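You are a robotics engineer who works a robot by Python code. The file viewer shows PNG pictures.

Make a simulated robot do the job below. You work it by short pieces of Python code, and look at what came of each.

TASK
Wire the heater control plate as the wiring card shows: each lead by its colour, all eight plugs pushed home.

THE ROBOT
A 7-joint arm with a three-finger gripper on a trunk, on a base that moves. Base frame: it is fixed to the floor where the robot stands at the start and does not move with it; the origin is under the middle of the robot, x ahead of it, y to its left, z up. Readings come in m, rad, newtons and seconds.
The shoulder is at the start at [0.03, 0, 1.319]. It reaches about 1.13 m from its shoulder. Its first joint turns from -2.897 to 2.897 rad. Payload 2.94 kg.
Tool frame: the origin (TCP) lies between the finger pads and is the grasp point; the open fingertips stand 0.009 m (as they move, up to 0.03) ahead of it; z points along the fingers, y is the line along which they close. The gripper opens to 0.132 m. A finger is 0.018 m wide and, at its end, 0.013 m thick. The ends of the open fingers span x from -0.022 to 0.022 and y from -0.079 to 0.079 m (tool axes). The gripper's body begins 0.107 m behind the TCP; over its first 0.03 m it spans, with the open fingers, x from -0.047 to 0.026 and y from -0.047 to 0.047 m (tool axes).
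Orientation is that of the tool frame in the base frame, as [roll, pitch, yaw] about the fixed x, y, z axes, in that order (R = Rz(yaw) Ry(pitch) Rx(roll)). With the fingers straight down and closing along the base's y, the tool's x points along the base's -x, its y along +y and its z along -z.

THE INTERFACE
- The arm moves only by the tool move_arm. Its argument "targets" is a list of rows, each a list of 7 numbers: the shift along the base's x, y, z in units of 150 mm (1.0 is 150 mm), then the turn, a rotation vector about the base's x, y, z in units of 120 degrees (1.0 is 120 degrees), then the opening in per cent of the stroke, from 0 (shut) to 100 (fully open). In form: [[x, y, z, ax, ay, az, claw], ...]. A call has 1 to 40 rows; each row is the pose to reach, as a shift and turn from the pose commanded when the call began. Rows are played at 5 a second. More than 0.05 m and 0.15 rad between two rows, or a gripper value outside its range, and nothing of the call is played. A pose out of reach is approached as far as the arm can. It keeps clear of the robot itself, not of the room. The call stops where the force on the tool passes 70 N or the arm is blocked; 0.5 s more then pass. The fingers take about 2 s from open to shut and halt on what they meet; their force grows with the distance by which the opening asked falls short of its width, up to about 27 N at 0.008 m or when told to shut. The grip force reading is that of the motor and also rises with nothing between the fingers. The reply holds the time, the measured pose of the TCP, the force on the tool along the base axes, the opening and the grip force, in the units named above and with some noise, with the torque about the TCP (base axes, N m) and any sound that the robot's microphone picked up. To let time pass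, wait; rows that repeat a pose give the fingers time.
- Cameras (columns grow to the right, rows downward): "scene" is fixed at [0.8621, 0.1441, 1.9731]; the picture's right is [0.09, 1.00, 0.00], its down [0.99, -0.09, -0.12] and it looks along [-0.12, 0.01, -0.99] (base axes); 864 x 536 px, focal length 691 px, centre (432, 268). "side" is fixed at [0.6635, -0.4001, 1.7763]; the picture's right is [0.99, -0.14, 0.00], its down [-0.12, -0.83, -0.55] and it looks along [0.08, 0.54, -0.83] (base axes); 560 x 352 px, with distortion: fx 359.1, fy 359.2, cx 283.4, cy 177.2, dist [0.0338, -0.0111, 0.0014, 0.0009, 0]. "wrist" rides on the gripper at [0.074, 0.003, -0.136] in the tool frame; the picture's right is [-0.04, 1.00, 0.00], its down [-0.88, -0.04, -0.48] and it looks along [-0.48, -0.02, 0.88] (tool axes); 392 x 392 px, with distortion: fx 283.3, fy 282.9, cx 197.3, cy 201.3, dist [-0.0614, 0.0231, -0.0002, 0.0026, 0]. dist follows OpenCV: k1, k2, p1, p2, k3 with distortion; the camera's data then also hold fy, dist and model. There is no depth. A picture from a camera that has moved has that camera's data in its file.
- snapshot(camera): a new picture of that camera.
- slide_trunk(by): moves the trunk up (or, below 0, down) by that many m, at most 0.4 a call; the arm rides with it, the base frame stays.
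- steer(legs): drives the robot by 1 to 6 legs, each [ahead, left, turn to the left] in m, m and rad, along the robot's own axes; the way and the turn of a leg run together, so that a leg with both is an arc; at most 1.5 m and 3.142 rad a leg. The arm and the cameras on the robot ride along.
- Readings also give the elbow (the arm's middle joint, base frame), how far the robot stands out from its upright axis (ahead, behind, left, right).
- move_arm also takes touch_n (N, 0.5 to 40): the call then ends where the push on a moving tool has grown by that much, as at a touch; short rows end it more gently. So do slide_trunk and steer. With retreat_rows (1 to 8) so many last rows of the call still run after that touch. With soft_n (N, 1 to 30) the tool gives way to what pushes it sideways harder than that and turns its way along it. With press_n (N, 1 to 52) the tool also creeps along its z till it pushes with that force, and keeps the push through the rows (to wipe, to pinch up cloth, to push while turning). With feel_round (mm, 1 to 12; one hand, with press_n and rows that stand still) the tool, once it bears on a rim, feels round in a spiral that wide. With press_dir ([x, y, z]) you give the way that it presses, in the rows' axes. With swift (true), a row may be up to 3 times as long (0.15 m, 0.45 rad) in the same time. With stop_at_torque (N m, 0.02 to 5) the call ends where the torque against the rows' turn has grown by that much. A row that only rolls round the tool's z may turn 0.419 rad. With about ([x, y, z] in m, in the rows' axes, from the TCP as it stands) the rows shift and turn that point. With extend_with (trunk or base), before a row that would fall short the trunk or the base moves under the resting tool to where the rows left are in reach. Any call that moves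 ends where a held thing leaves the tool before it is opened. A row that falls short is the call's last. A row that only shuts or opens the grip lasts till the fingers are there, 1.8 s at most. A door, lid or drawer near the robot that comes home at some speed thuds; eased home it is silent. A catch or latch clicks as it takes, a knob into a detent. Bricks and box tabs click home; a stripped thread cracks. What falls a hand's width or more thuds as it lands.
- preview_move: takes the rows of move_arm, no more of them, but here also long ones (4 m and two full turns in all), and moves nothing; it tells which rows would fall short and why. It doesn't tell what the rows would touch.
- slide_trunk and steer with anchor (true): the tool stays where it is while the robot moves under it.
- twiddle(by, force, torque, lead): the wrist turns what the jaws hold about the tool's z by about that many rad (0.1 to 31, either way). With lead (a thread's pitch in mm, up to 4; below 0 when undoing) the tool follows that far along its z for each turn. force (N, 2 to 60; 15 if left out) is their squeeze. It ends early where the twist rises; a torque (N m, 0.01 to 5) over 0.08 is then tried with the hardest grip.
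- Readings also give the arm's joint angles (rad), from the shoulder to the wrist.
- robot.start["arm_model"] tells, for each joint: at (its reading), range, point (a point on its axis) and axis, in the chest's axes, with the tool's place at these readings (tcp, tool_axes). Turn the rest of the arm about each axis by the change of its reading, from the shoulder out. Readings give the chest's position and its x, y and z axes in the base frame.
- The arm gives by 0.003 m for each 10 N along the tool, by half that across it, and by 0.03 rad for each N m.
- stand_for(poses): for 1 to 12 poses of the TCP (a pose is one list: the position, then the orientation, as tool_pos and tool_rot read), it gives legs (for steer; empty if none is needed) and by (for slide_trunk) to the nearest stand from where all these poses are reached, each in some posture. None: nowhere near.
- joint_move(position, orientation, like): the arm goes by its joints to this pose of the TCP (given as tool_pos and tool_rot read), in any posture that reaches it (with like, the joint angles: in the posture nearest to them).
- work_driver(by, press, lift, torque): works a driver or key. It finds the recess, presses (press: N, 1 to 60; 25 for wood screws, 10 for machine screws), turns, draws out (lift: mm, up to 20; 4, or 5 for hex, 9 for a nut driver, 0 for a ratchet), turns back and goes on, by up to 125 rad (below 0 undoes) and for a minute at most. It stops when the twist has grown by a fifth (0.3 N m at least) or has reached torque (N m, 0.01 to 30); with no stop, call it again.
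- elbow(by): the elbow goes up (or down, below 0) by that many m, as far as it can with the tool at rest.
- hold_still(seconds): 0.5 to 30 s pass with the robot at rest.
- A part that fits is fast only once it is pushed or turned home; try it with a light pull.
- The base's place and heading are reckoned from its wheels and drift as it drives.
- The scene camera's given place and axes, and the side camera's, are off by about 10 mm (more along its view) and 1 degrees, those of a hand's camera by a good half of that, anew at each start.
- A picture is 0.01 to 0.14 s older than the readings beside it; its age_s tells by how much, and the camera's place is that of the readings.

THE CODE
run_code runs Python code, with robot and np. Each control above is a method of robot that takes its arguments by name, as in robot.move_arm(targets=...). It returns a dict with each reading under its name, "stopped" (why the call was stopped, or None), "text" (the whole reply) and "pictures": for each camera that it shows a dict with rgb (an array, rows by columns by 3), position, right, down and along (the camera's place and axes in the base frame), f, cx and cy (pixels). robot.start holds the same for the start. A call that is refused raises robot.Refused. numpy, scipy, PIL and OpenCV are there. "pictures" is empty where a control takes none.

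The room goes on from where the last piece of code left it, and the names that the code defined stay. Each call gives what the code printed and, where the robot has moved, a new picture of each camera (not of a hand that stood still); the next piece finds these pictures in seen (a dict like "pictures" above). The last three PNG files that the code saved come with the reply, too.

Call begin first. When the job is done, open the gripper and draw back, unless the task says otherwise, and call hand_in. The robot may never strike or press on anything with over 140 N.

Request:
begin()

```text
The code runs in /workdir/runs/start0.
time_s: 0.0
tool_pos: [0.4848, -0.2288, 1.1113]
tool_rot: [3.141, -0.001, -3.141]
ft_force: [0.6, -0.3, 0.7]
wrist_torque: [0.0, -0.05, 0.0]
opening: 0.132
grasp_force: 0.1
joint angles: [0.469, 0.187, 0.517, 1.775, 0.002, 0.661, -0.471]
elbow: [0.2221, -0.0987, 1.6834]
trunk travel left (down, up): [-0.382, 0.158]
robot x, y, heading: [-0.0004, 0.0036, 0.004]
stands out: [0.551, 0.27, 0.272, 0.318]
chest position: [0.0046, -0.002, 1.3183]
chest axes: [[1.0, 0.0, -0.0039], [0.0, 1.0, 0.0008], [0.0039, -0.0008, 1.0]]
at 0 s; pictures: scene, wrist, side
```

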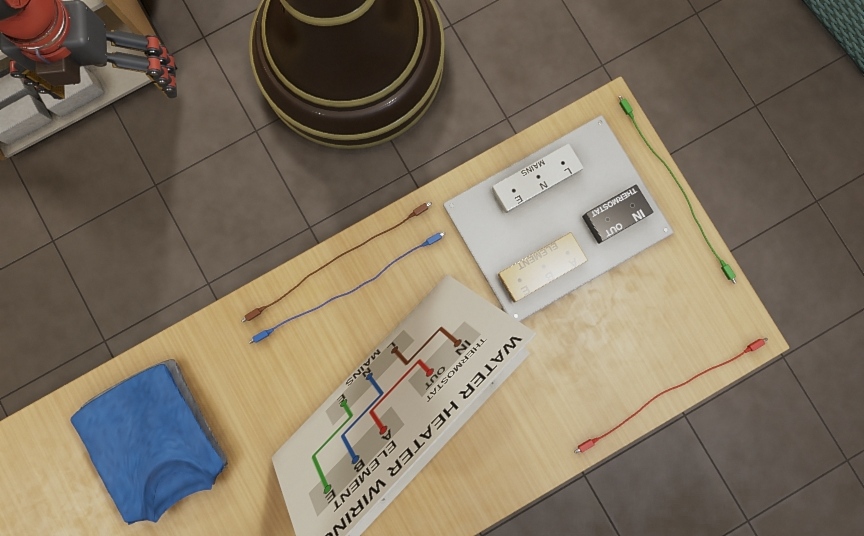

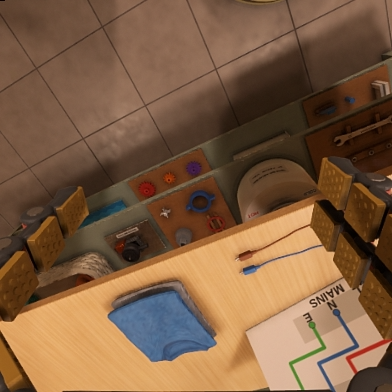

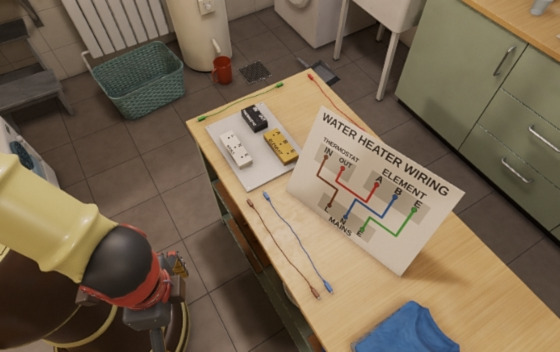

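```python
import numpy as np, cv2
from PIL import Image
s=robot.start
print(s.keys())
print(s['arm_model'])
for k,p in s['pictures'].items():
    print(k,{a:(b if a!='rgb' else b.shape) for a,b in p.items()})
def zoom(rgb,box,k,name):
    x0,y0,x1,y1=box
    im=Image.fromarray(rgb[y0:y1,x0:x1]).resize(((x1-x0)*k,(y1-y0)*k),Image.LANCZOS); im.save(name)
P=s['pictures']
zoom(P['scene']['rgb'],(420,70,800,370),3,'a.png')
zoom(P['side']['rgb'],(170,50,480,320),4,'b.png')
zoom(P['scene']['rgb'],(220,180,560,536),3,'c.png')
```

```text
dict_keys(['stopped', 'text', 'time_s', 'tool_pos', 'tool_rot', 'ft_force', 'wrist_torque', 'opening', 'grasp_force', 'joint angles', 'elbow', 'trunk travel left (down, up)', 'robot x, y, heading', 'stands out', 'chest position', 'chest axes', 'pictures', 'arm_model'])
{'at': [0.46949, 0.18692, 0.51714, 1.7743, 0.00192, 0.66078, -0.47106], 'range': [[-2.86234, 2.86234], [-1.46608, 2.05949], [-0.45379, 1.65806], [0.03491, 2.56563], [-2.86234, 2.86234], [-2.00713, 2.00713], [-3.00197, 3.00197]], 'point': [[0.0255, 0.0009, -0.1768], [0.0248, 0.001, 0.0012], [0.061, -0.0176, 0.221], [0.2178, -0.0973, 0.3652], [0.3199, -0.149, 0.2872], [0.4749, -0.2274, 0.0667], [0.4753, -0.2274, -0.0033]], 'axis': [[0.0039, -0.0008, -1.0], [0.4524, 0.8918, 0.0011], [0.4524, 0.8918, 0.0011], [0.4524, 0.8918, 0.0011], [0.5522, -0.2792, -0.7856], [0.4538, 0.8911, 0.0023], [0.0067, -0.0008, -1.0]], 'slides': [False, False, False, False, False, False, False], 'tcp': [0.4767, -0.2276, -0.2013], 'tool_axes': [[-1.0, 0.0, -0.0067], [0.0, 1.0, -0.0008], [0.0067, -0.0008, -1.0]]}
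scene {'position': array([0.8621, 0.1441, 1.9731]), 'right': array([0.0907, 0.9959, 0.    ]), 'down': array([ 0.9881, -0.09  , -0.1249]), 'along': array([-0.1243,  0.0113, -0.9922]), 'f': 690.8, 'cx': 432.0, 'cy': 268.0, 'age_s': 0.068, 'rgb': (536, 864, 3)}
wrist {'position': array([ 0.4113, -0.227 ,  1.2481]), 'right': array([ 4.330e-02,  9.991e-01, -6.000e-04]), 'down': array([ 0.8794, -0.0378,  0.4746]), 'along': array([ 0.4742, -0.0211, -0.8801]), 'f': 283.3, 'cx': 197.3, 'cy': 201.3, 'fy': 282.9, 'dist': array([-0.0614,  0.0231, -0.0002,  0.0026,  0.    ]), 'model': 'radial', 'age_s': 0.035, 'rgb': (392, 392, 3)}
side {'position': array([ 0.6635, -0.4001,  1.7763]), 'right': array([ 0.9896, -0.1436,  0.    ]), 'down': array([-0.1199, -0.8263, -0.5504]), 'along': array([ 0.079 ,  0.5447, -0.8349]), 'f': 359.1, 'cx': 283.4, 'cy': 177.2, 'fy': 359.2, 'dist': array([ 0.0338, -0.0111,  0.0014,  0.0009,  0.    ]), 'model': 'radial', 'age_s': 0.069, 'rgb': (352, 560, 3)}
at 0 s; pictures: a.png, b.png, c.png
```

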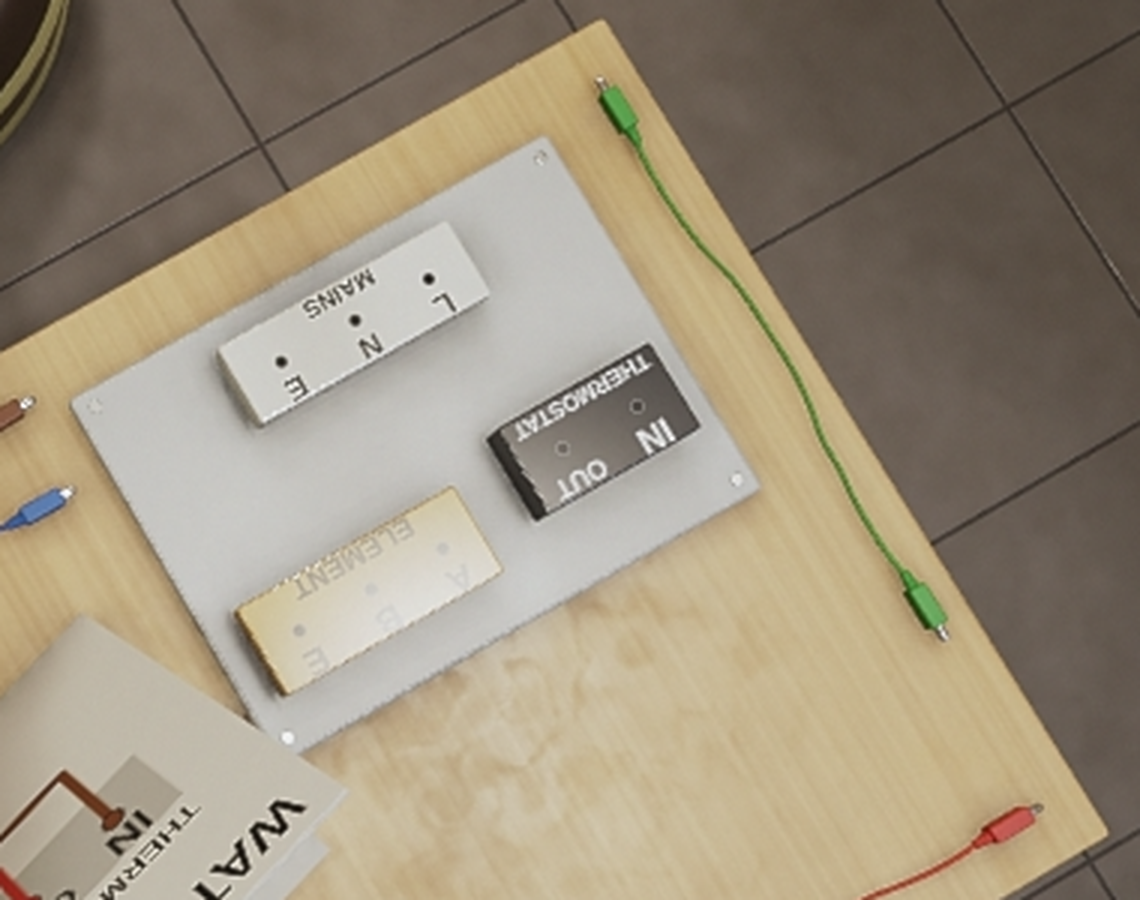

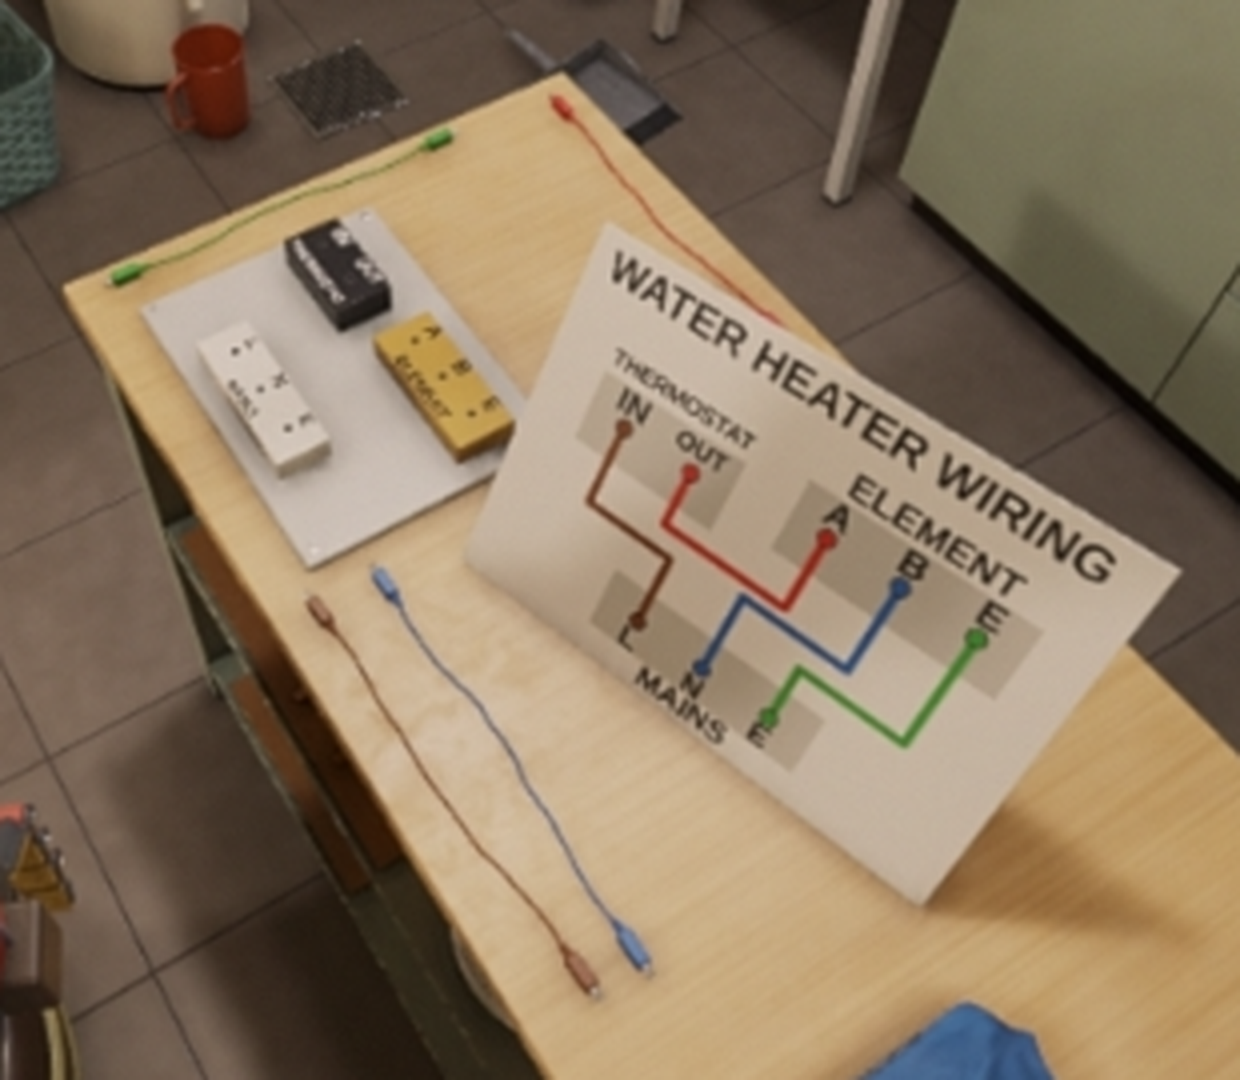

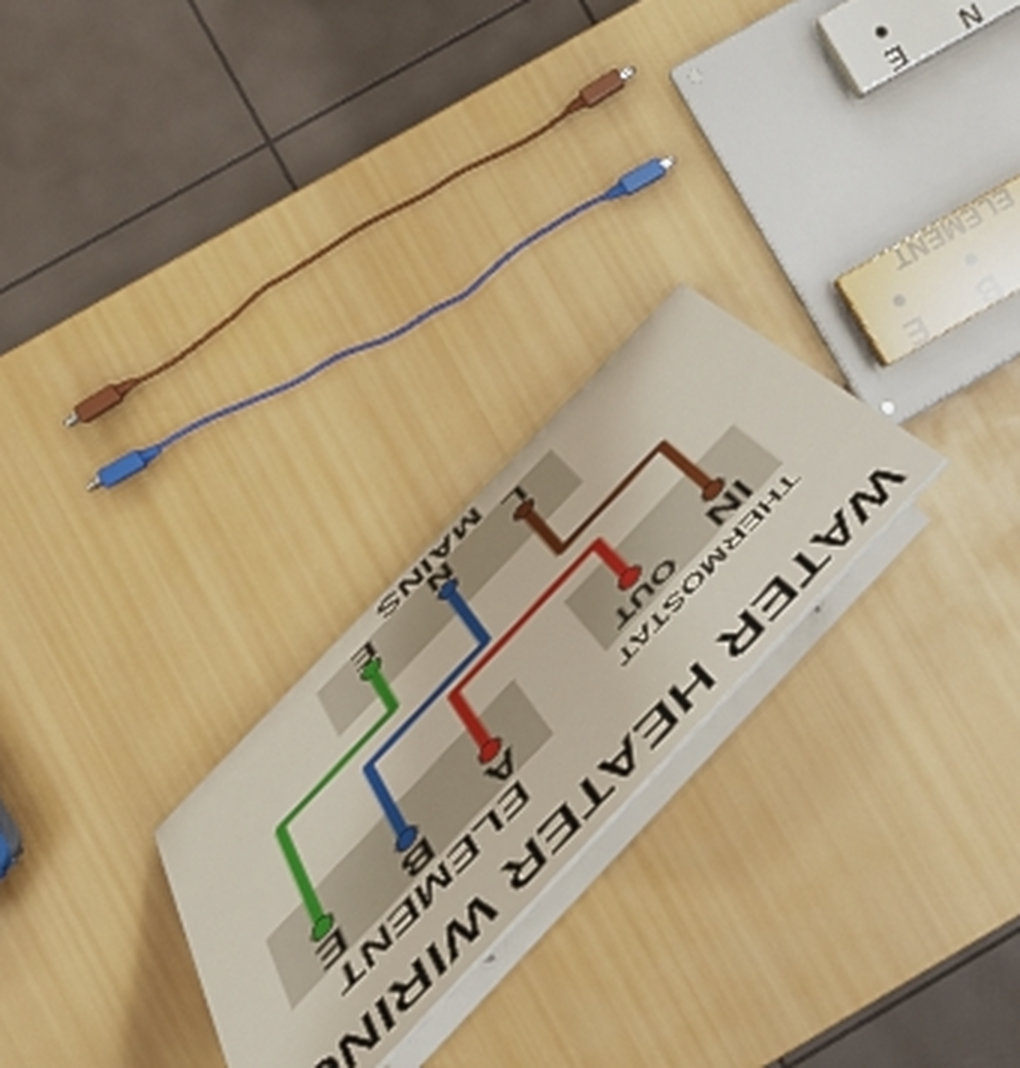

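```python
from scipy.spatial.transform import Rotation as Rot
np.set_printoptions(precision=4,suppress=True,linewidth=150)
def Kof(p): return np.array([[p['f'],0,p['cx']],[0,p.get('fy',p['f']),p['cy']],[0,0,1.]])
def Dof(p): return np.array(p.get('dist',np.zeros(5)),float)
def Rc(p):
    M=np.array([p['right'],p['down'],p['along']],float).T
    U,_,Vt=np.linalg.svd(M); return U@Vt
def ray(p,uv):
    n=cv2.undistortPoints(np.array([[uv]],float),Kof(p),Dof(p))[0,0]
    d=Rc(p)@np.array([n[0],n[1],1]); return np.array(p['position'],float),d/np.linalg.norm(d)
def proj(p,X):
    X=np.atleast_2d(np.array(X,float)); Xc=(X-p['position'])@Rc(p)
    return cv2.projectPoints(Xc,np.zeros(3),np.zeros(3),Kof(p),Dof(p))[0][:,0]
def onz(p,uv,z):
    o,d=ray(p,uv); return o+d*(z-o[2])/d[2]
def tri(obs):
    A=np.zeros((3,3));b=np.zeros(3);rs=[]
    for p,uv in obs:
        o,d=ray(p,uv);M=np.eye(3)-np.outer(d,d);A+=M;b+=M@o;rs.append((o,M))
    X=np.linalg.solve(A,b);return X,[round(float(np.linalg.norm(M@(X-o))),4) for o,M in rs]
S0=P['scene'];D0=P['side'];W0=P['wrist']
a=lambda x,y:(420+x/3,70+y/3); b=lambda x,y:(170+x/4,50+y/4); c=lambda x,y:(220+x/3,180+y/3)
pts={'tab1':(a(603,18),b(63,288)),'tab2':(a(1108,833),b(562,72)),'L':(a(428,279),b(236,351)),'N':(a(355,320),b(261,389)),'E':(a(281,361),b(288,428)),
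'A':(a(443,548),b(415,341)),'B':(a(371,589),b(443,376)),'E2':(a(299,630),b(472,413)),
'pl1':(a(70,405),b(309,567)),'pl2':(a(543,137),b(140,309)),
'g1':(a(617,108),b(125,273)),'g2':(a(925,605),b(438,141)),'r1':(a(1008,827),b(562,109)),
'br1':(c(602,89),b(320,611)),'br2':(c(99,405),b(581,974)),'bl1':(c(643,177),b(385,585)),'bl2':(c(123,469),b(633,947)),
'cardBL':(c(684,285),b(464,562)),'cardBR':(c(157,833),b(922,905)),'cardTL':(c(948,462),b(608,222))}
for k,(u,v) in pts.items(): print(k,*tri([(S0,u),(D0,v)]))
zoom(W0['rgb'],(0,0,392,392),3,'a.png')
zoom(S0['rgb'],(0,0,200,130),5,'b.png')
```

```text
tab1 [0.4316 0.5074 0.8283] [0.0161, 0.0161]
tab2 [0.9191 0.7256 0.8252] [0.0166, 0.0166]
L [0.5823 0.3828 0.8624] [0.014, 0.014]
N [0.6004 0.3409 0.8608] [0.0133, 0.0133]
E [0.6192 0.2981 0.8609] [0.0129, 0.0129]
A [0.7303 0.3745 0.8586] [0.0135, 0.0135]
B [0.7485 0.3332 0.8596] [0.0129, 0.0129]
E2 [0.7667 0.2922 0.8594] [0.0124, 0.0124]
pl1 [0.6254 0.1824 0.8342] [0.0109, 0.0109]
pl2 [0.501  0.4618 0.8395] [0.0148, 0.0148]
g1 [0.4888 0.505  0.8406] [0.0152, 0.0152]
g2 [0.7845 0.6425 0.8289] [0.0157, 0.0157]
r1 [0.9099 0.6717 0.8257] [0.0156, 0.0156]
br1 [0.6298 0.1436 0.8327] [0.0112, 0.0112]
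br2 [ 0.7765 -0.1482  0.8273] [0.0072, 0.0072]
bl1 [0.6809 0.1618 0.828 ] [0.0113, 0.0113]
bl2 [ 0.8131 -0.1366  0.8299] [0.0074, 0.0074]
cardBL [0.7435 0.1787 0.82  ] [0.0124, 0.0124]
cardBR [ 1.0109 -0.1332  0.8209] [0.0082, 0.0082]
cardTL [0.857  0.2772 1.0731] [0.0102, 0.0102]
at 0 s; pictures: a.png, b.png
```

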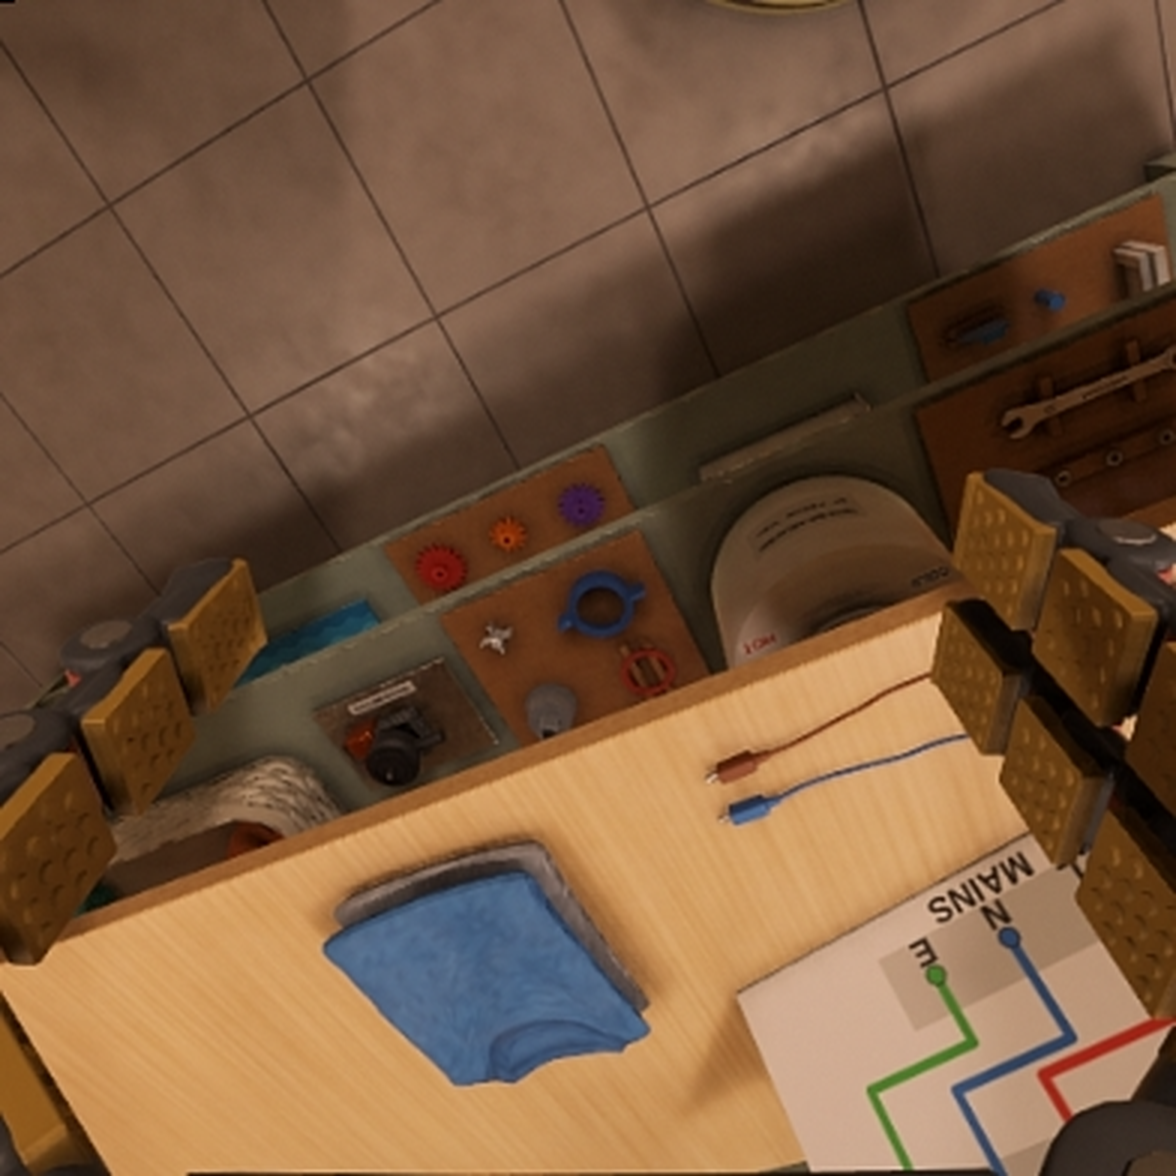

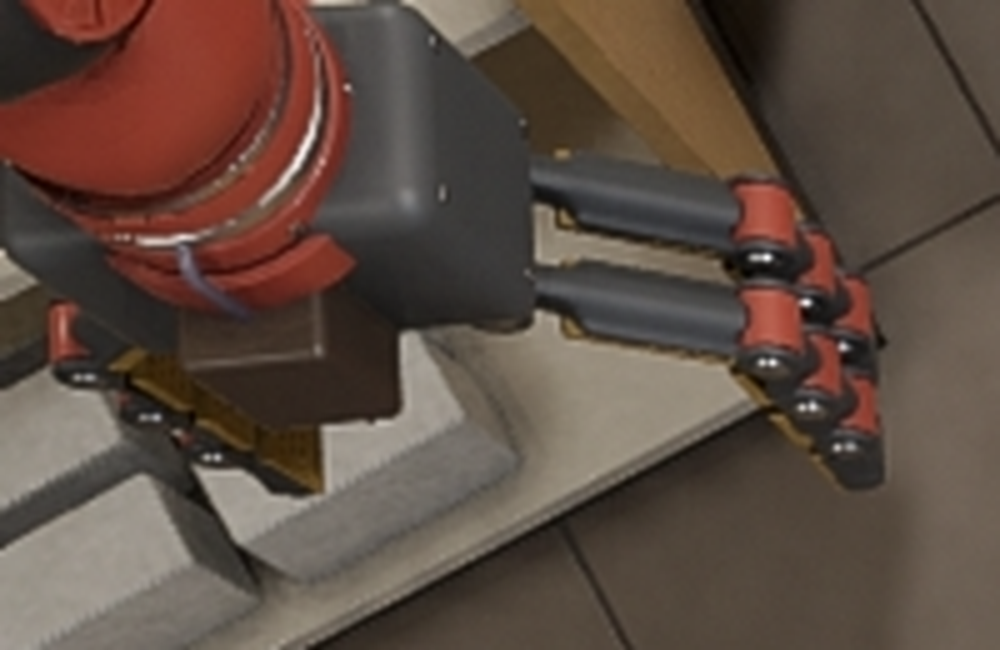

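```python
import time, pickle
ST={'last':robot.start,'claw':100.0}
LOG=[]   # (tag, reading) with pictures
def Rof(r): return Rot.from_euler('xyz',r['tool_rot']).as_matrix()
def pose():
    r=ST['last']; return np.array(r['tool_pos'],float),Rof(r)
def brief(r):
    print('t',r['time_s'],'pos',r['tool_pos'],'rot',r['tool_rot'],'F',r['ft_force'],'T',r['wrist_torque'],'open',r['opening'],'g',r['grasp_force'],'q',r['joint angles'],'STOP' if r['stopped'] else '',r['stopped'] or '')
    for l in r['text'].split('\n'):
        if any(w in l.lower() for w in ('sound','click','short','heard','thud','felt')): print('   >>',l)
def keep(r,show=True):
    ST['last']=r
    if show: brief(r)
    return r
def rows_to(p,R,claw=None,step=0.03,astep=0.1,frm=None,hold=0):
    p0,R0=frm if frm is not None else pose()
    if claw is None: claw=ST['claw']
    dp=np.array(p)-p0; rv=Rot.from_matrix(R@R0.T).as_rotvec()
    n=max(1,int(np.ceil(max(np.linalg.norm(dp)/step,np.linalg.norm(rv)/astep))))
    rows=[list(dp*(i/n)/0.15)+list(rv*(i/n)/np.radians(120))+[claw] for i in range(1,n+1)]
    return rows+[rows[-1]]*hold
def go(p=None,R=None,claw=None,step=0.03,astep=0.1,hold=0,show=True,**kw):
    p0,R0=pose()
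    if p is None:p=p0
    if R is None:R=R0
    if claw is not None: ST['claw']=float(claw)
    for it in range(5):
        rows=rows_to(p,R,None,step,astep,hold=hold)
        r=keep(robot.move_arm(targets=[[float(v) for v in x] for x in rows[:40]],**kw),show)
        if len(rows)<=40 or r['stopped']: break
    return r
def rel(d=(0,0,0),rv=(0,0,0),claw=None,step=0.03,astep=0.1,hold=0,show=True,**kw):
    if claw is not None: ST['claw']=float(claw)
    rows=rows_to(np.array(d,float),Rot.from_rotvec(rv).as_matrix(),None,step,astep,frm=(np.zeros(3),np.eye(3)),hold=hold)
    return keep(robot.move_arm(targets=[[float(v) for v in x] for x in rows],**kw),show)
def grip(c,n=2,show=True):
    ST['claw']=float(c); return keep(robot.move_arm(targets=[[0,0,0,0,0,0,float(c)]]*n),show)
def prev(p,R):
    rows=rows_to(p,R,None,0.2,0.4); return robot.preview_move(targets=[[float(v) for v in x] for x in rows])['text']
def Rtool(yaw,tilt):
    # yaw: heading (deg) the camera looks toward when fingers are down; tilt>0 swings fingers toward that heading (camera goes low), tilt<0 away
    R0=np.diag([-1.,1,-1])
    return Rot.from_euler('z',yaw,degrees=True).as_matrix()@Rot.from_euler('y',-tilt,degrees=True).as_matrix()@R0
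def snap(cam):
    r=robot.snapshot(camera=cam); return r['pictures'][cam]
print(Rtool(0,30))
print(prev([0.55,0.1,1.25],Rtool(24,0)))
r=go([0.485,-0.229,1.22])
r=go([0.52,0.2,1.22],Rtool(24,0))
print(r['text']); print(r['pictures'].keys())
```

```text
[[-0.866  0.     0.5  ]
 [ 0.     1.     0.   ]
 [-0.5    0.    -0.866]]
every row is in reach
t 2.1 pos [0.484, -0.2288, 1.2195] rot [3.139, -0.001, -3.141] F [0.3, 0.2, -0.7] T [0.01, 0.0, 0.01] open 0.132 g 0.0 q [0.471, 0.073, 0.415, 1.766, 0.002, 0.887, -0.473]  
t 5.8 pos [0.5198, 0.2005, 1.2217] rot [-3.137, 0.001, -2.724] F [0.8, -0.4, 0.1] T [0.01, 0.01, 0.03] open 0.132 g 0.1 q [-0.391, 0.108, 0.414, 1.71, -0.005, 0.906, -0.023]  
time_s: 5.8
tool_pos: [0.5198, 0.2005, 1.2217]
tool_rot: [-3.137, 0.001, -2.724]
ft_force: [0.8, -0.4, 0.1]
wrist_torque: [0.01, 0.01, 0.03]
opening: 0.132
grasp_force: 0.1
joint angles: [-0.391, 0.108, 0.414, 1.71, -0.005, 0.906, -0.023]
elbow: [0.1862, 0.0661, 1.7135]
joints allow a turn about the tool's z of: [2.967, -2.967]
trunk travel left (down, up): [-0.382, 0.158]
robot x, y, heading: [-0.0004, 0.0036, 0.004]
stands out: [0.582, 0.27, 0.29, 0.27]
chest position: [0.0051, 0.0025, 1.317]
chest axes: [[1.0, 0.0, -0.0038], [0.0, 1.0, -0.0019], [0.0038, 0.0019, 1.0]]
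dict_keys([])
at 6 s; pictures: scene, wrist, side
```

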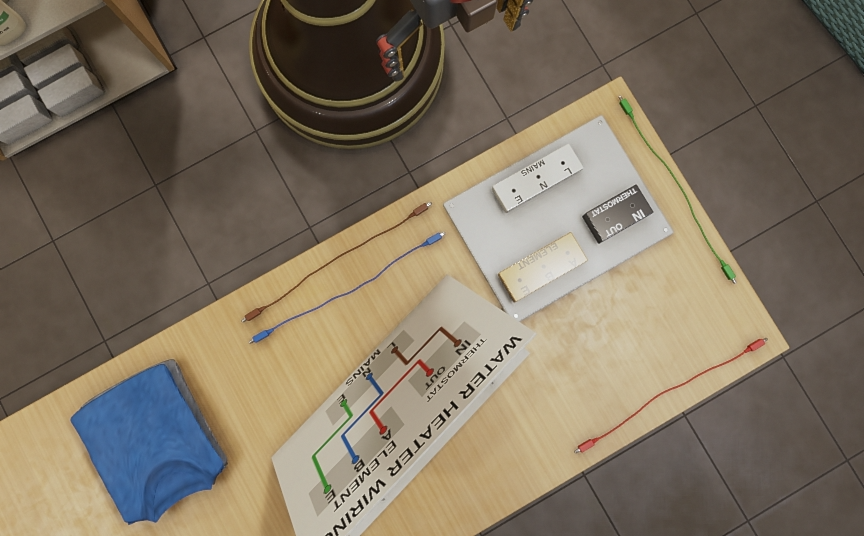

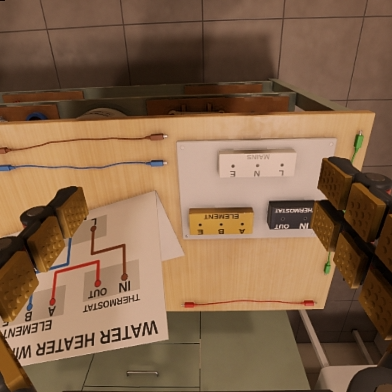

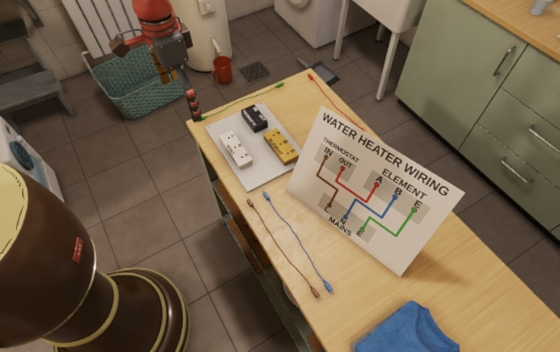

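```python
print(prev([0.80,0.14,1.55],Rtool(0,90)))
r=go([0.62,0.14,1.4],Rtool(0,45))
r=go([0.80,0.14,1.55],Rtool(0,90))
ims=[];G={}
for c in (100,30,20,10,0):
    r=grip(c,4); p=snap('scene'); w=snap('wrist'); G[c]=(r,p,w)
    print(proj(p,r['tool_pos']))
row1=np.hstack([G[c][1]['rgb'][0:400,330:560] for c in (30,20,10,0)])
Image.fromarray(row1).resize((row1.shape[1]*2,row1.shape[0]*2),Image.LANCZOS).save('a.png')
row2=np.hstack([G[c][2]['rgb'] for c in (30,20,10,0)])
Image.fromarray(row2).save('b.png')
```

```text
every row is in reach
t 8.6 pos [0.6205, 0.1412, 1.4] rot [-3.139, 0.785, -3.136] F [0.1, -0.4, 0.2] T [0.01, 0.01, -0.01] open 0.132 g 0.0 q [-0.333, -0.265, 0.497, 1.81, -0.613, 0.41, 0.812]  
t 10.7 pos [0.8001, 0.1376, 1.551] rot [2.566, 1.565, 2.572] F [0.0, -0.3, 0.0] T [0.01, -0.05, 0.03] open 0.132 g 0.1 q [-0.265, -0.497, 1.447, 0.799, -2.159, 0.316, 2.187]  
t 11.8 pos [0.8005, 0.1376, 1.5507] rot [1.959, 1.569, 1.962] F [0.7, -0.1, 0.5] T [0.0, -0.02, 0.03] open 0.132 g 0.0 q [-0.264, -0.496, 1.454, 0.791, -2.166, 0.316, 2.192]  
[[412.4814 255.788 ]]
t 14.1 pos [0.8006, 0.1381, 1.5512] rot [-0.426, 1.571, -0.422] F [-0.3, 0.3, 0.6] T [0.01, -0.02, -0.04] open 0.0398 g 0.1 q [-0.265, -0.492, 1.449, 0.792, -2.159, 0.316, 2.185]  
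[[413.2801 255.7596]]
t 15.5 pos [0.8002, 0.1379, 1.5513] rot [-3.122, 1.568, -3.118] F [-0.4, 0.8, -0.3] T [0.0, 0.01, -0.02] open 0.0268 g 0.0 q [-0.265, -0.494, 1.447, 0.796, -2.157, 0.316, 2.183]  
[[412.8962 255.1264]]
t 17.1 pos [0.7996, 0.137, 1.5512] rot [-2.893, 1.568, -2.89] F [0.4, -0.6, 0.8] T [0.0, 0.01, 0.03] open 0.0127 g 0.2 q [-0.264, -0.492, 1.449, 0.794, -2.159, 0.314, 2.183]  
[[411.3629 254.3221]]
t 18.7 pos [0.799, 0.1393, 1.5495] rot [2.136, 1.562, 2.141] F [1.0, 0.2, -0.1] T [0.01, -0.02, 0.02] open 0.0001 g 22.7 q [-0.265, -0.492, 1.449, 0.794, -2.154, 0.316, 2.187]  
[[415.0575 253.431 ]]
at 19 s; pictures: scene, wrist, side, a.png, b.png
```

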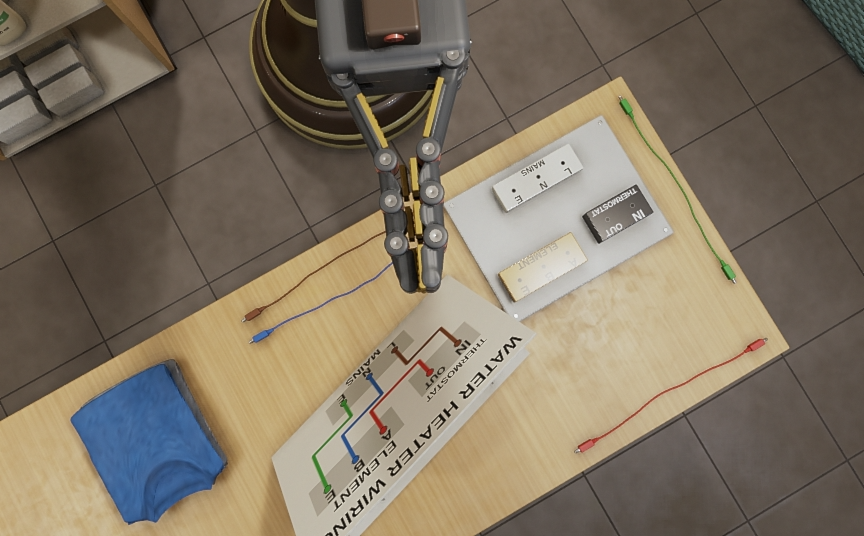

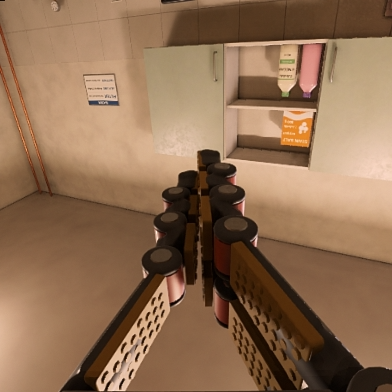

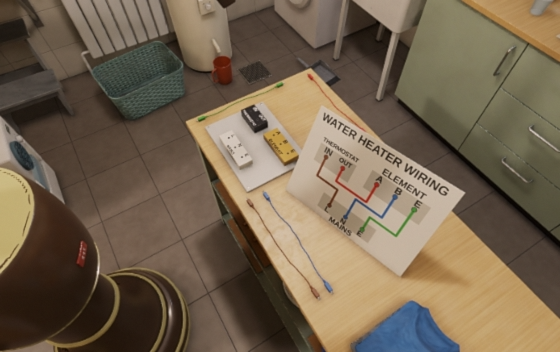

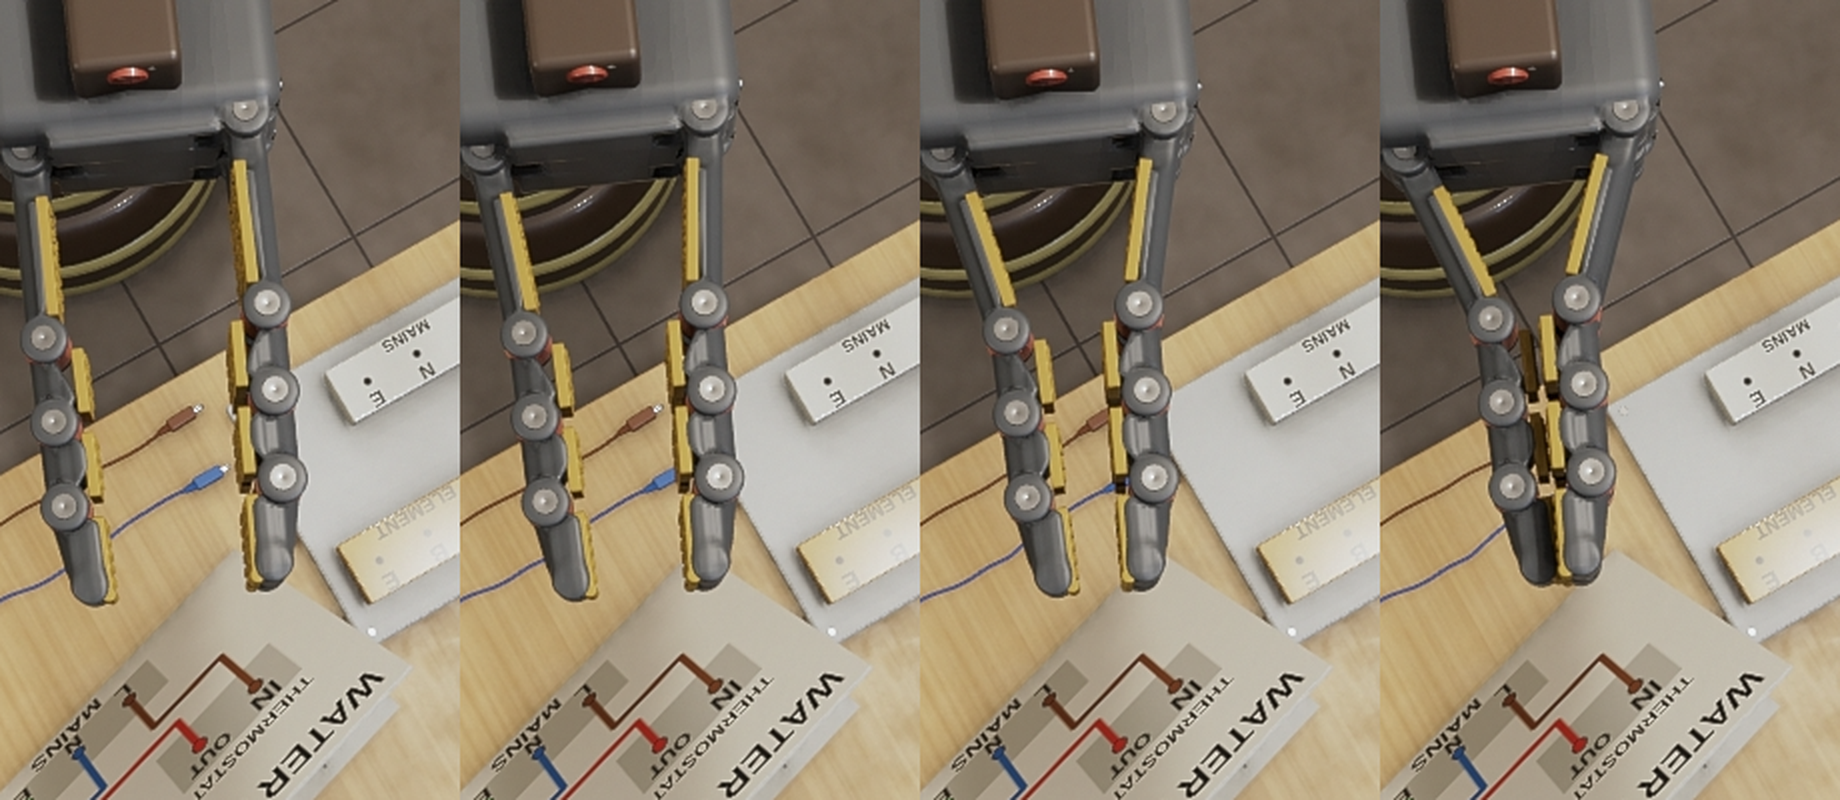

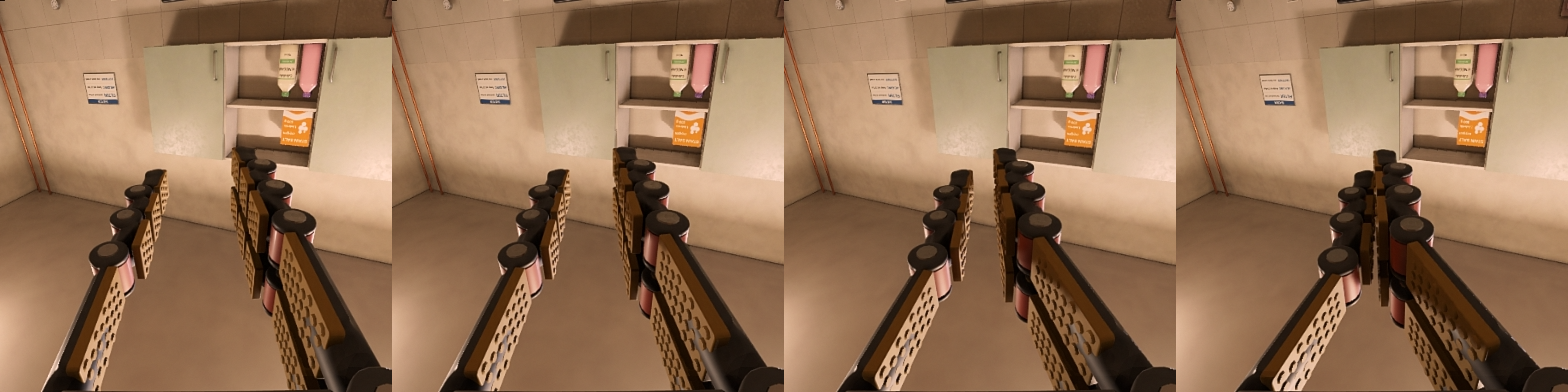

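```python
grip(10,4)
def rollz(R,a): return R@Rot.from_euler('z',a,degrees=True).as_matrix()
H={}
r=go([0.80,0.14,1.55],rollz(Rtool(0,90),-90)); H[0]=(r,snap('scene'))
r=go([0.80,0.14,1.55],rollz(Rtool(0,90),-180)); H[1]=(r,snap('scene'))
r=go([0.80,0.14,1.55],rollz(Rtool(0,90),-270)); H[2]=(r,snap('scene'))
row1=np.hstack([H[c][1]['rgb'][0:330,300:530] for c in (0,1,2)])
Image.fromarray(row1).resize((row1.shape[1]*3,row1.shape[0]*3),Image.LANCZOS).save('a.png')
for c in H: print(proj(H[c][1],H[c][0]['tool_pos']))
```

```text
t 20.3 pos [0.7991, 0.1389, 1.55] rot [0.954, 1.567, 0.959] F [0.0, 0.0, -1.3] T [-0.02, -0.02, 0.0] open 0.0129 g 0.0 q [-0.265, -0.497, 1.464, 0.782, -2.169, 0.318, 2.197]  
t 24.0 pos [0.8001, 0.1393, 1.5489] rot [-1.566, -0.002, -1.57] F [0.3, -0.1, -0.4] T [-0.01, 0.01, 0.0] open 0.0129 g 0.1 q [-0.269, -0.354, 1.14, 1.101, -2.436, 0.417, 0.906]  
t 27.7 pos [0.8009, 0.1407, 1.5516] rot [-0.779, -1.57, -2.363] F [-0.1, 0.3, -0.2] T [0.0, -0.01, -0.01] open 0.0129 g 0.0 q [-0.271, -0.209, 0.84, 1.34, -2.527, 0.482, -0.559]  
t 31.2 pos [0.7995, 0.1396, 1.5497] rot [1.573, 0.0, 1.573] F [0.3, -0.4, -0.4] T [0.02, -0.01, -0.03] open 0.0129 g 0.1 q [-0.269, -0.099, 0.618, 1.508, -2.587, 0.525, -2.063]  
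[[415.2365 255.3194]]
[[417.5075 255.7683]]
[[415.603  254.1361]]
at 31 s; pictures: scene, wrist, side
```

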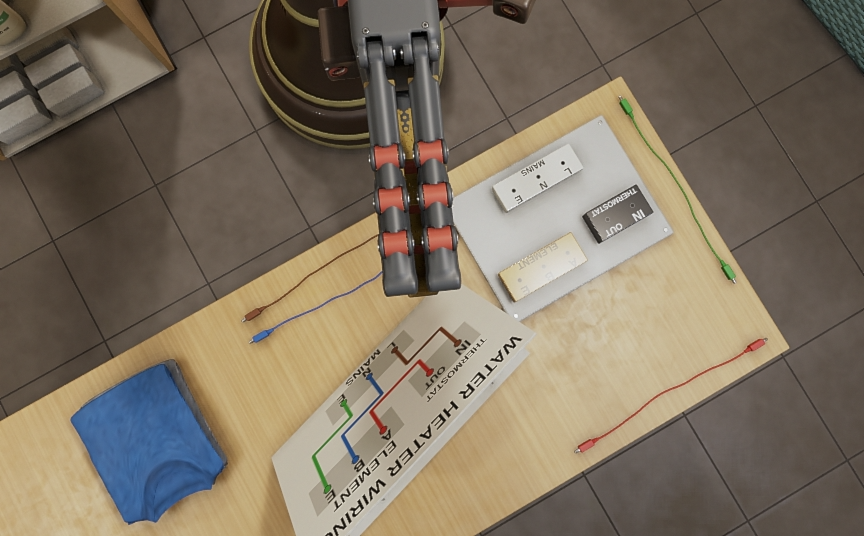

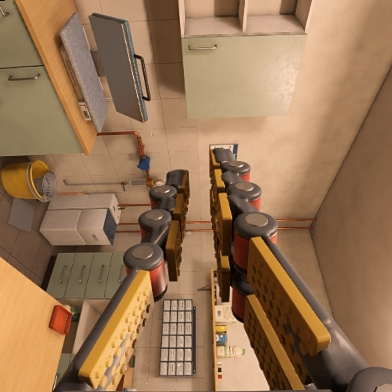

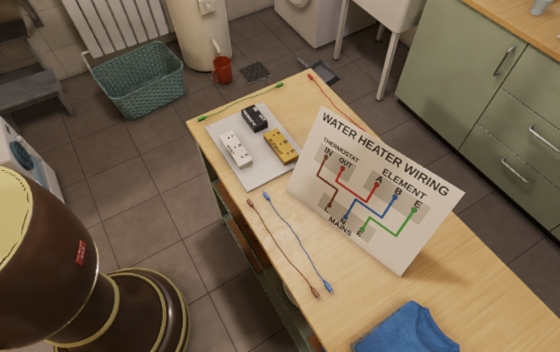

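View /workdir/runs/start0/a.png

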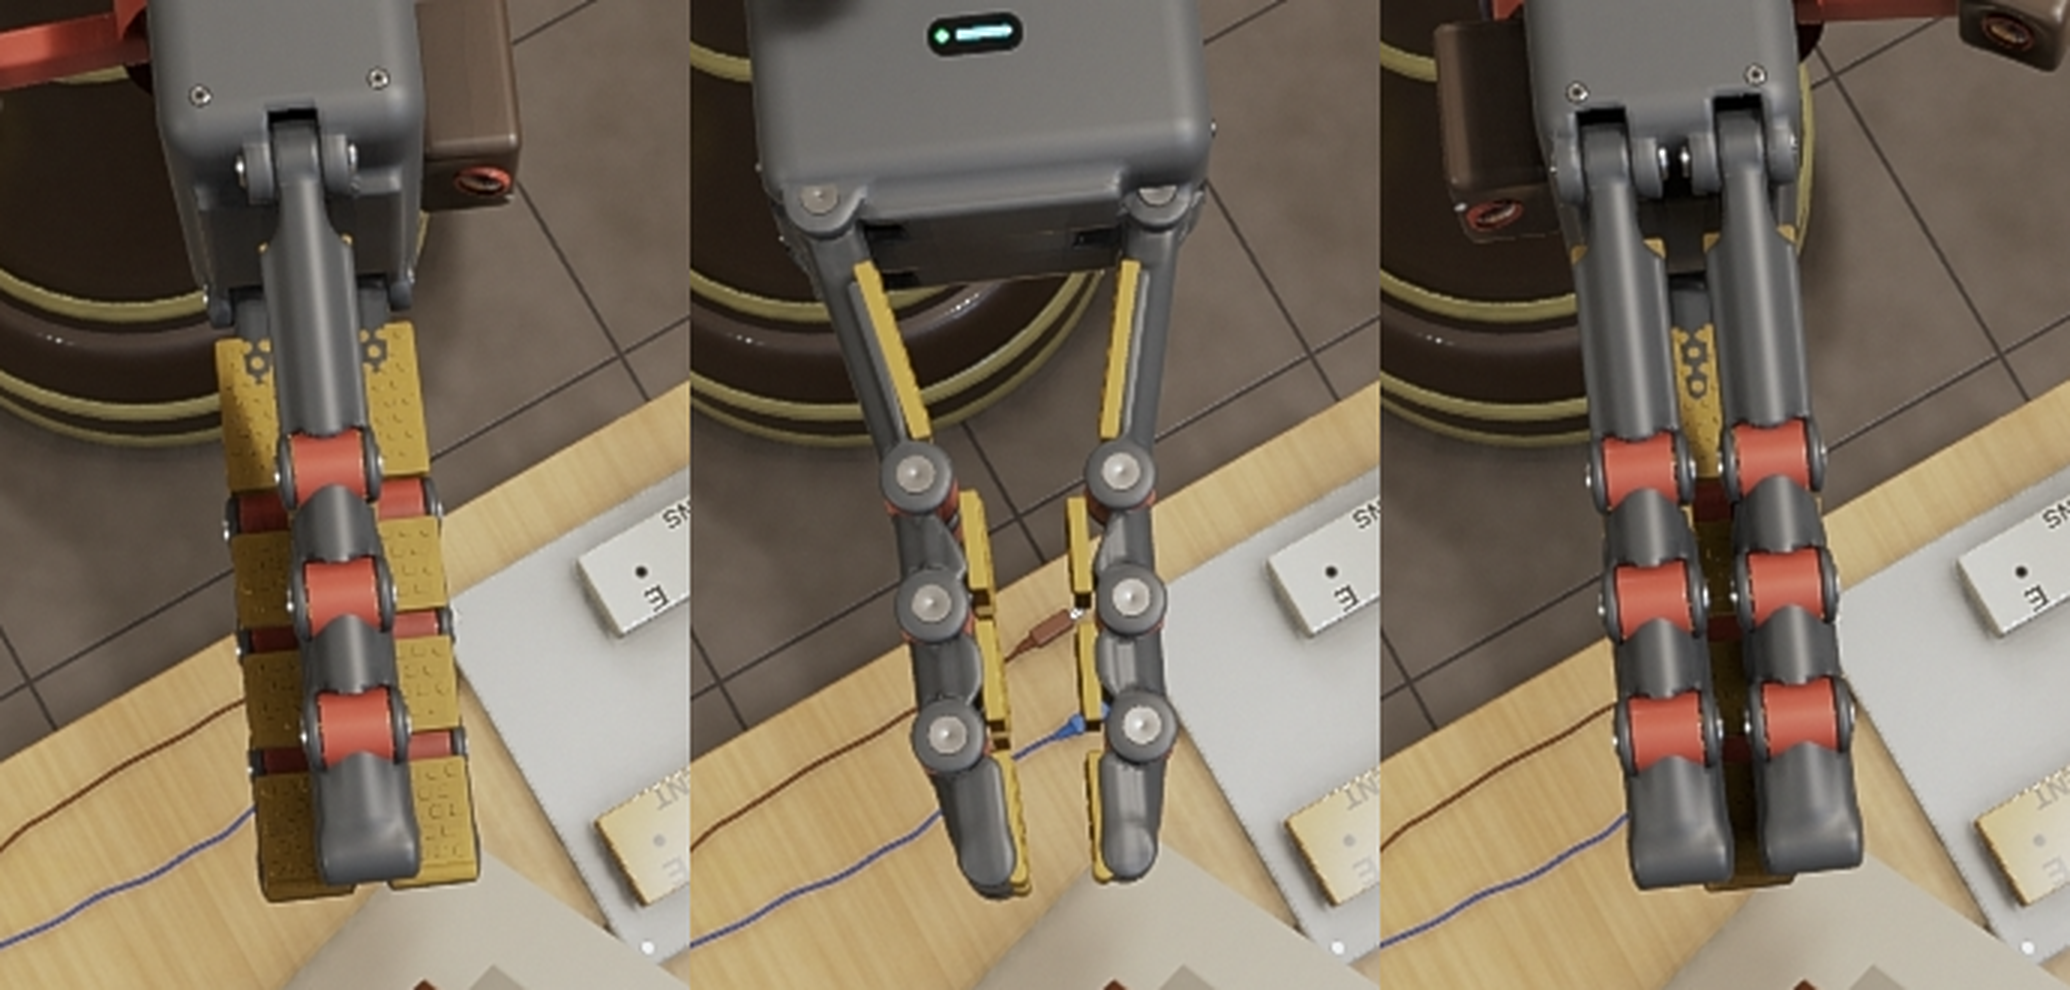

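```python
r=go([0.80,0.14,1.55],rollz(Rtool(0,90),-135),show=False)
r=go([0.80,0.14,1.55],Rtool(0,90),show=False)
r=go([0.62,0.14,1.4],Rtool(0,45),show=False)
r=go([0.50,0.0,1.25],Rtool(0,0),claw=60)
r=keep(robot.steer(legs=[[0,0,0.419],[0.2,0.06,0]])); print(r['text'])
```

```text
t 46.9 pos [0.5008, -0.0011, 1.2496] rot [-3.139, 0.002, 3.141] F [0.0, 0.1, 0.5] T [-0.01, 0.02, 0.01] open 0.0789 g 0.1 q [0.002, 0.005, 0.286, 1.902, -0.002, 0.944, -0.002]  
t 50.8 pos [0.6136, 0.3432, 1.2494] rot [-3.139, -0.002, -2.724] F [-0.4, 0.0, 0.0] T [-0.01, -0.01, 0.01] open 0.0789 g 0.0 q [0.002, 0.007, 0.286, 1.901, -0.002, 0.946, 0.0]  
time_s: 50.8
tool_pos: [0.6136, 0.3432, 1.2494]
tool_rot: [-3.139, -0.002, -2.724]
ft_force: [-0.4, 0.0, 0.0]
wrist_torque: [-0.01, -0.01, 0.01]
opening: 0.0789
grasp_force: 0.0
joint angles: [0.002, 0.007, 0.286, 1.901, -0.002, 0.946, 0.0]
elbow: [0.2824, 0.1921, 1.7273]
trunk travel left (down, up): [-0.365, 0.175]
robot x, y, heading: [0.1528, 0.1354, 0.42]
stands out: [0.552, 0.288, 0.276, 0.27]
chest position: [0.1599, 0.1397, 1.3014]
chest axes: [[0.9132, 0.4075, -0.0041], [-0.4075, 0.9132, -0.001], [0.0033, 0.0026, 1.0]]
at 51 s; pictures: scene, wrist, side
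```

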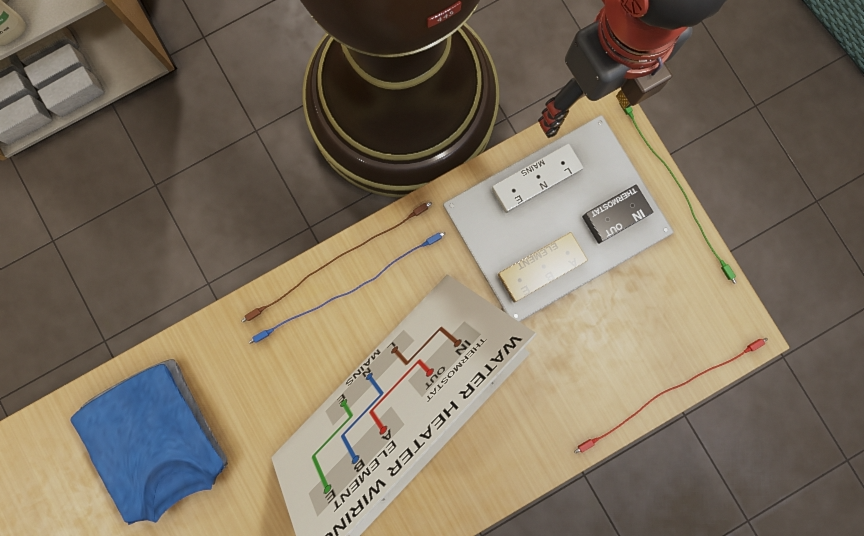

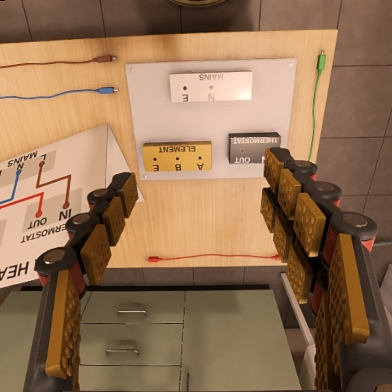

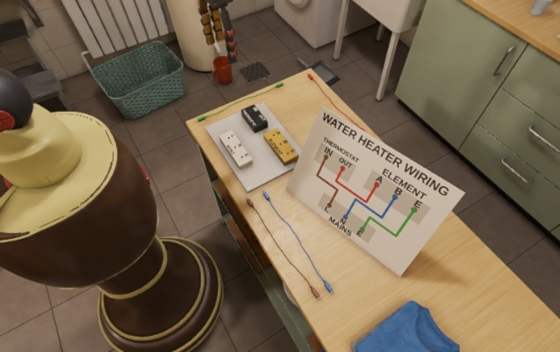

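```python
HD=np.radians(24.0)
NV=np.array([np.cos(HD),np.sin(HD),0]);UV=np.array([-np.sin(HD),np.cos(HD),0]);ZV=np.array([0,0,1.])
def T(n,u,z): return n*NV+u*UV+z*ZV
def NU(p): p=np.array(p); return np.stack([p@NV,p@UV,p[...,2]],-1)
def RT(yaw,tilt): return Rtool(24+yaw,tilt)
def look(cam='wrist'):
    r=robot.hold_still(seconds=0.5); keep(r,False)
    s=robot.snapshot(camera=cam); 
    return s
s=look(); print(s.keys()); print(s['text'])
V=[]
def view(p,R,claw=None):
    r=go(p,R,claw=claw,show=False)
    if r['stopped']: print('STOP',r['stopped'])
    s=look(); V.append(s); print(len(V)-1,NU(s['tool_pos']) if 'tool_pos' in s else None, ST['last']['joint angles'])
    return s
view(T(0.76,0.08,1.05),RT(0,0),100)
view(T(0.76,0.08,0.96),RT(0,0))
view(T(0.76,0.08,0.96),RT(0,-25))
view(T(0.72,0.08,0.96),RT(0,20))
def sheet(ims,name,cols=3,k=1):
    ims=list(ims)
    while len(ims)%cols: ims.append(np.zeros_like(ims[0]))
    A=np.vstack([np.hstack(ims[i:i+cols]) for i in range(0,len(ims),cols)])
    Image.fromarray(A).resize((int(A.shape[1]*k),int(A.shape[0]*k)),Image.LANCZOS).save(name)
sheet([v['pictures']['wrist']['rgb'] for v in V],'a.png',2,2)
```

```text
dict_keys(['stopped', 'text', 'taken', 'pictures'])
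taken
0 None [-0.028, 0.339, 0.452, 1.759, 0.005, 0.59, 0.024]
1 None [-0.031, 0.469, 0.525, 1.705, 0.0, 0.433, 0.035]
2 None [-0.024, 0.749, 0.377, 1.412, 0.016, 1.038, 0.016]
3 None [-0.044, 0.182, 0.794, 1.906, 0.164, -0.094, -0.127]
at 61 s; pictures: scene, wrist, side, a.png
```

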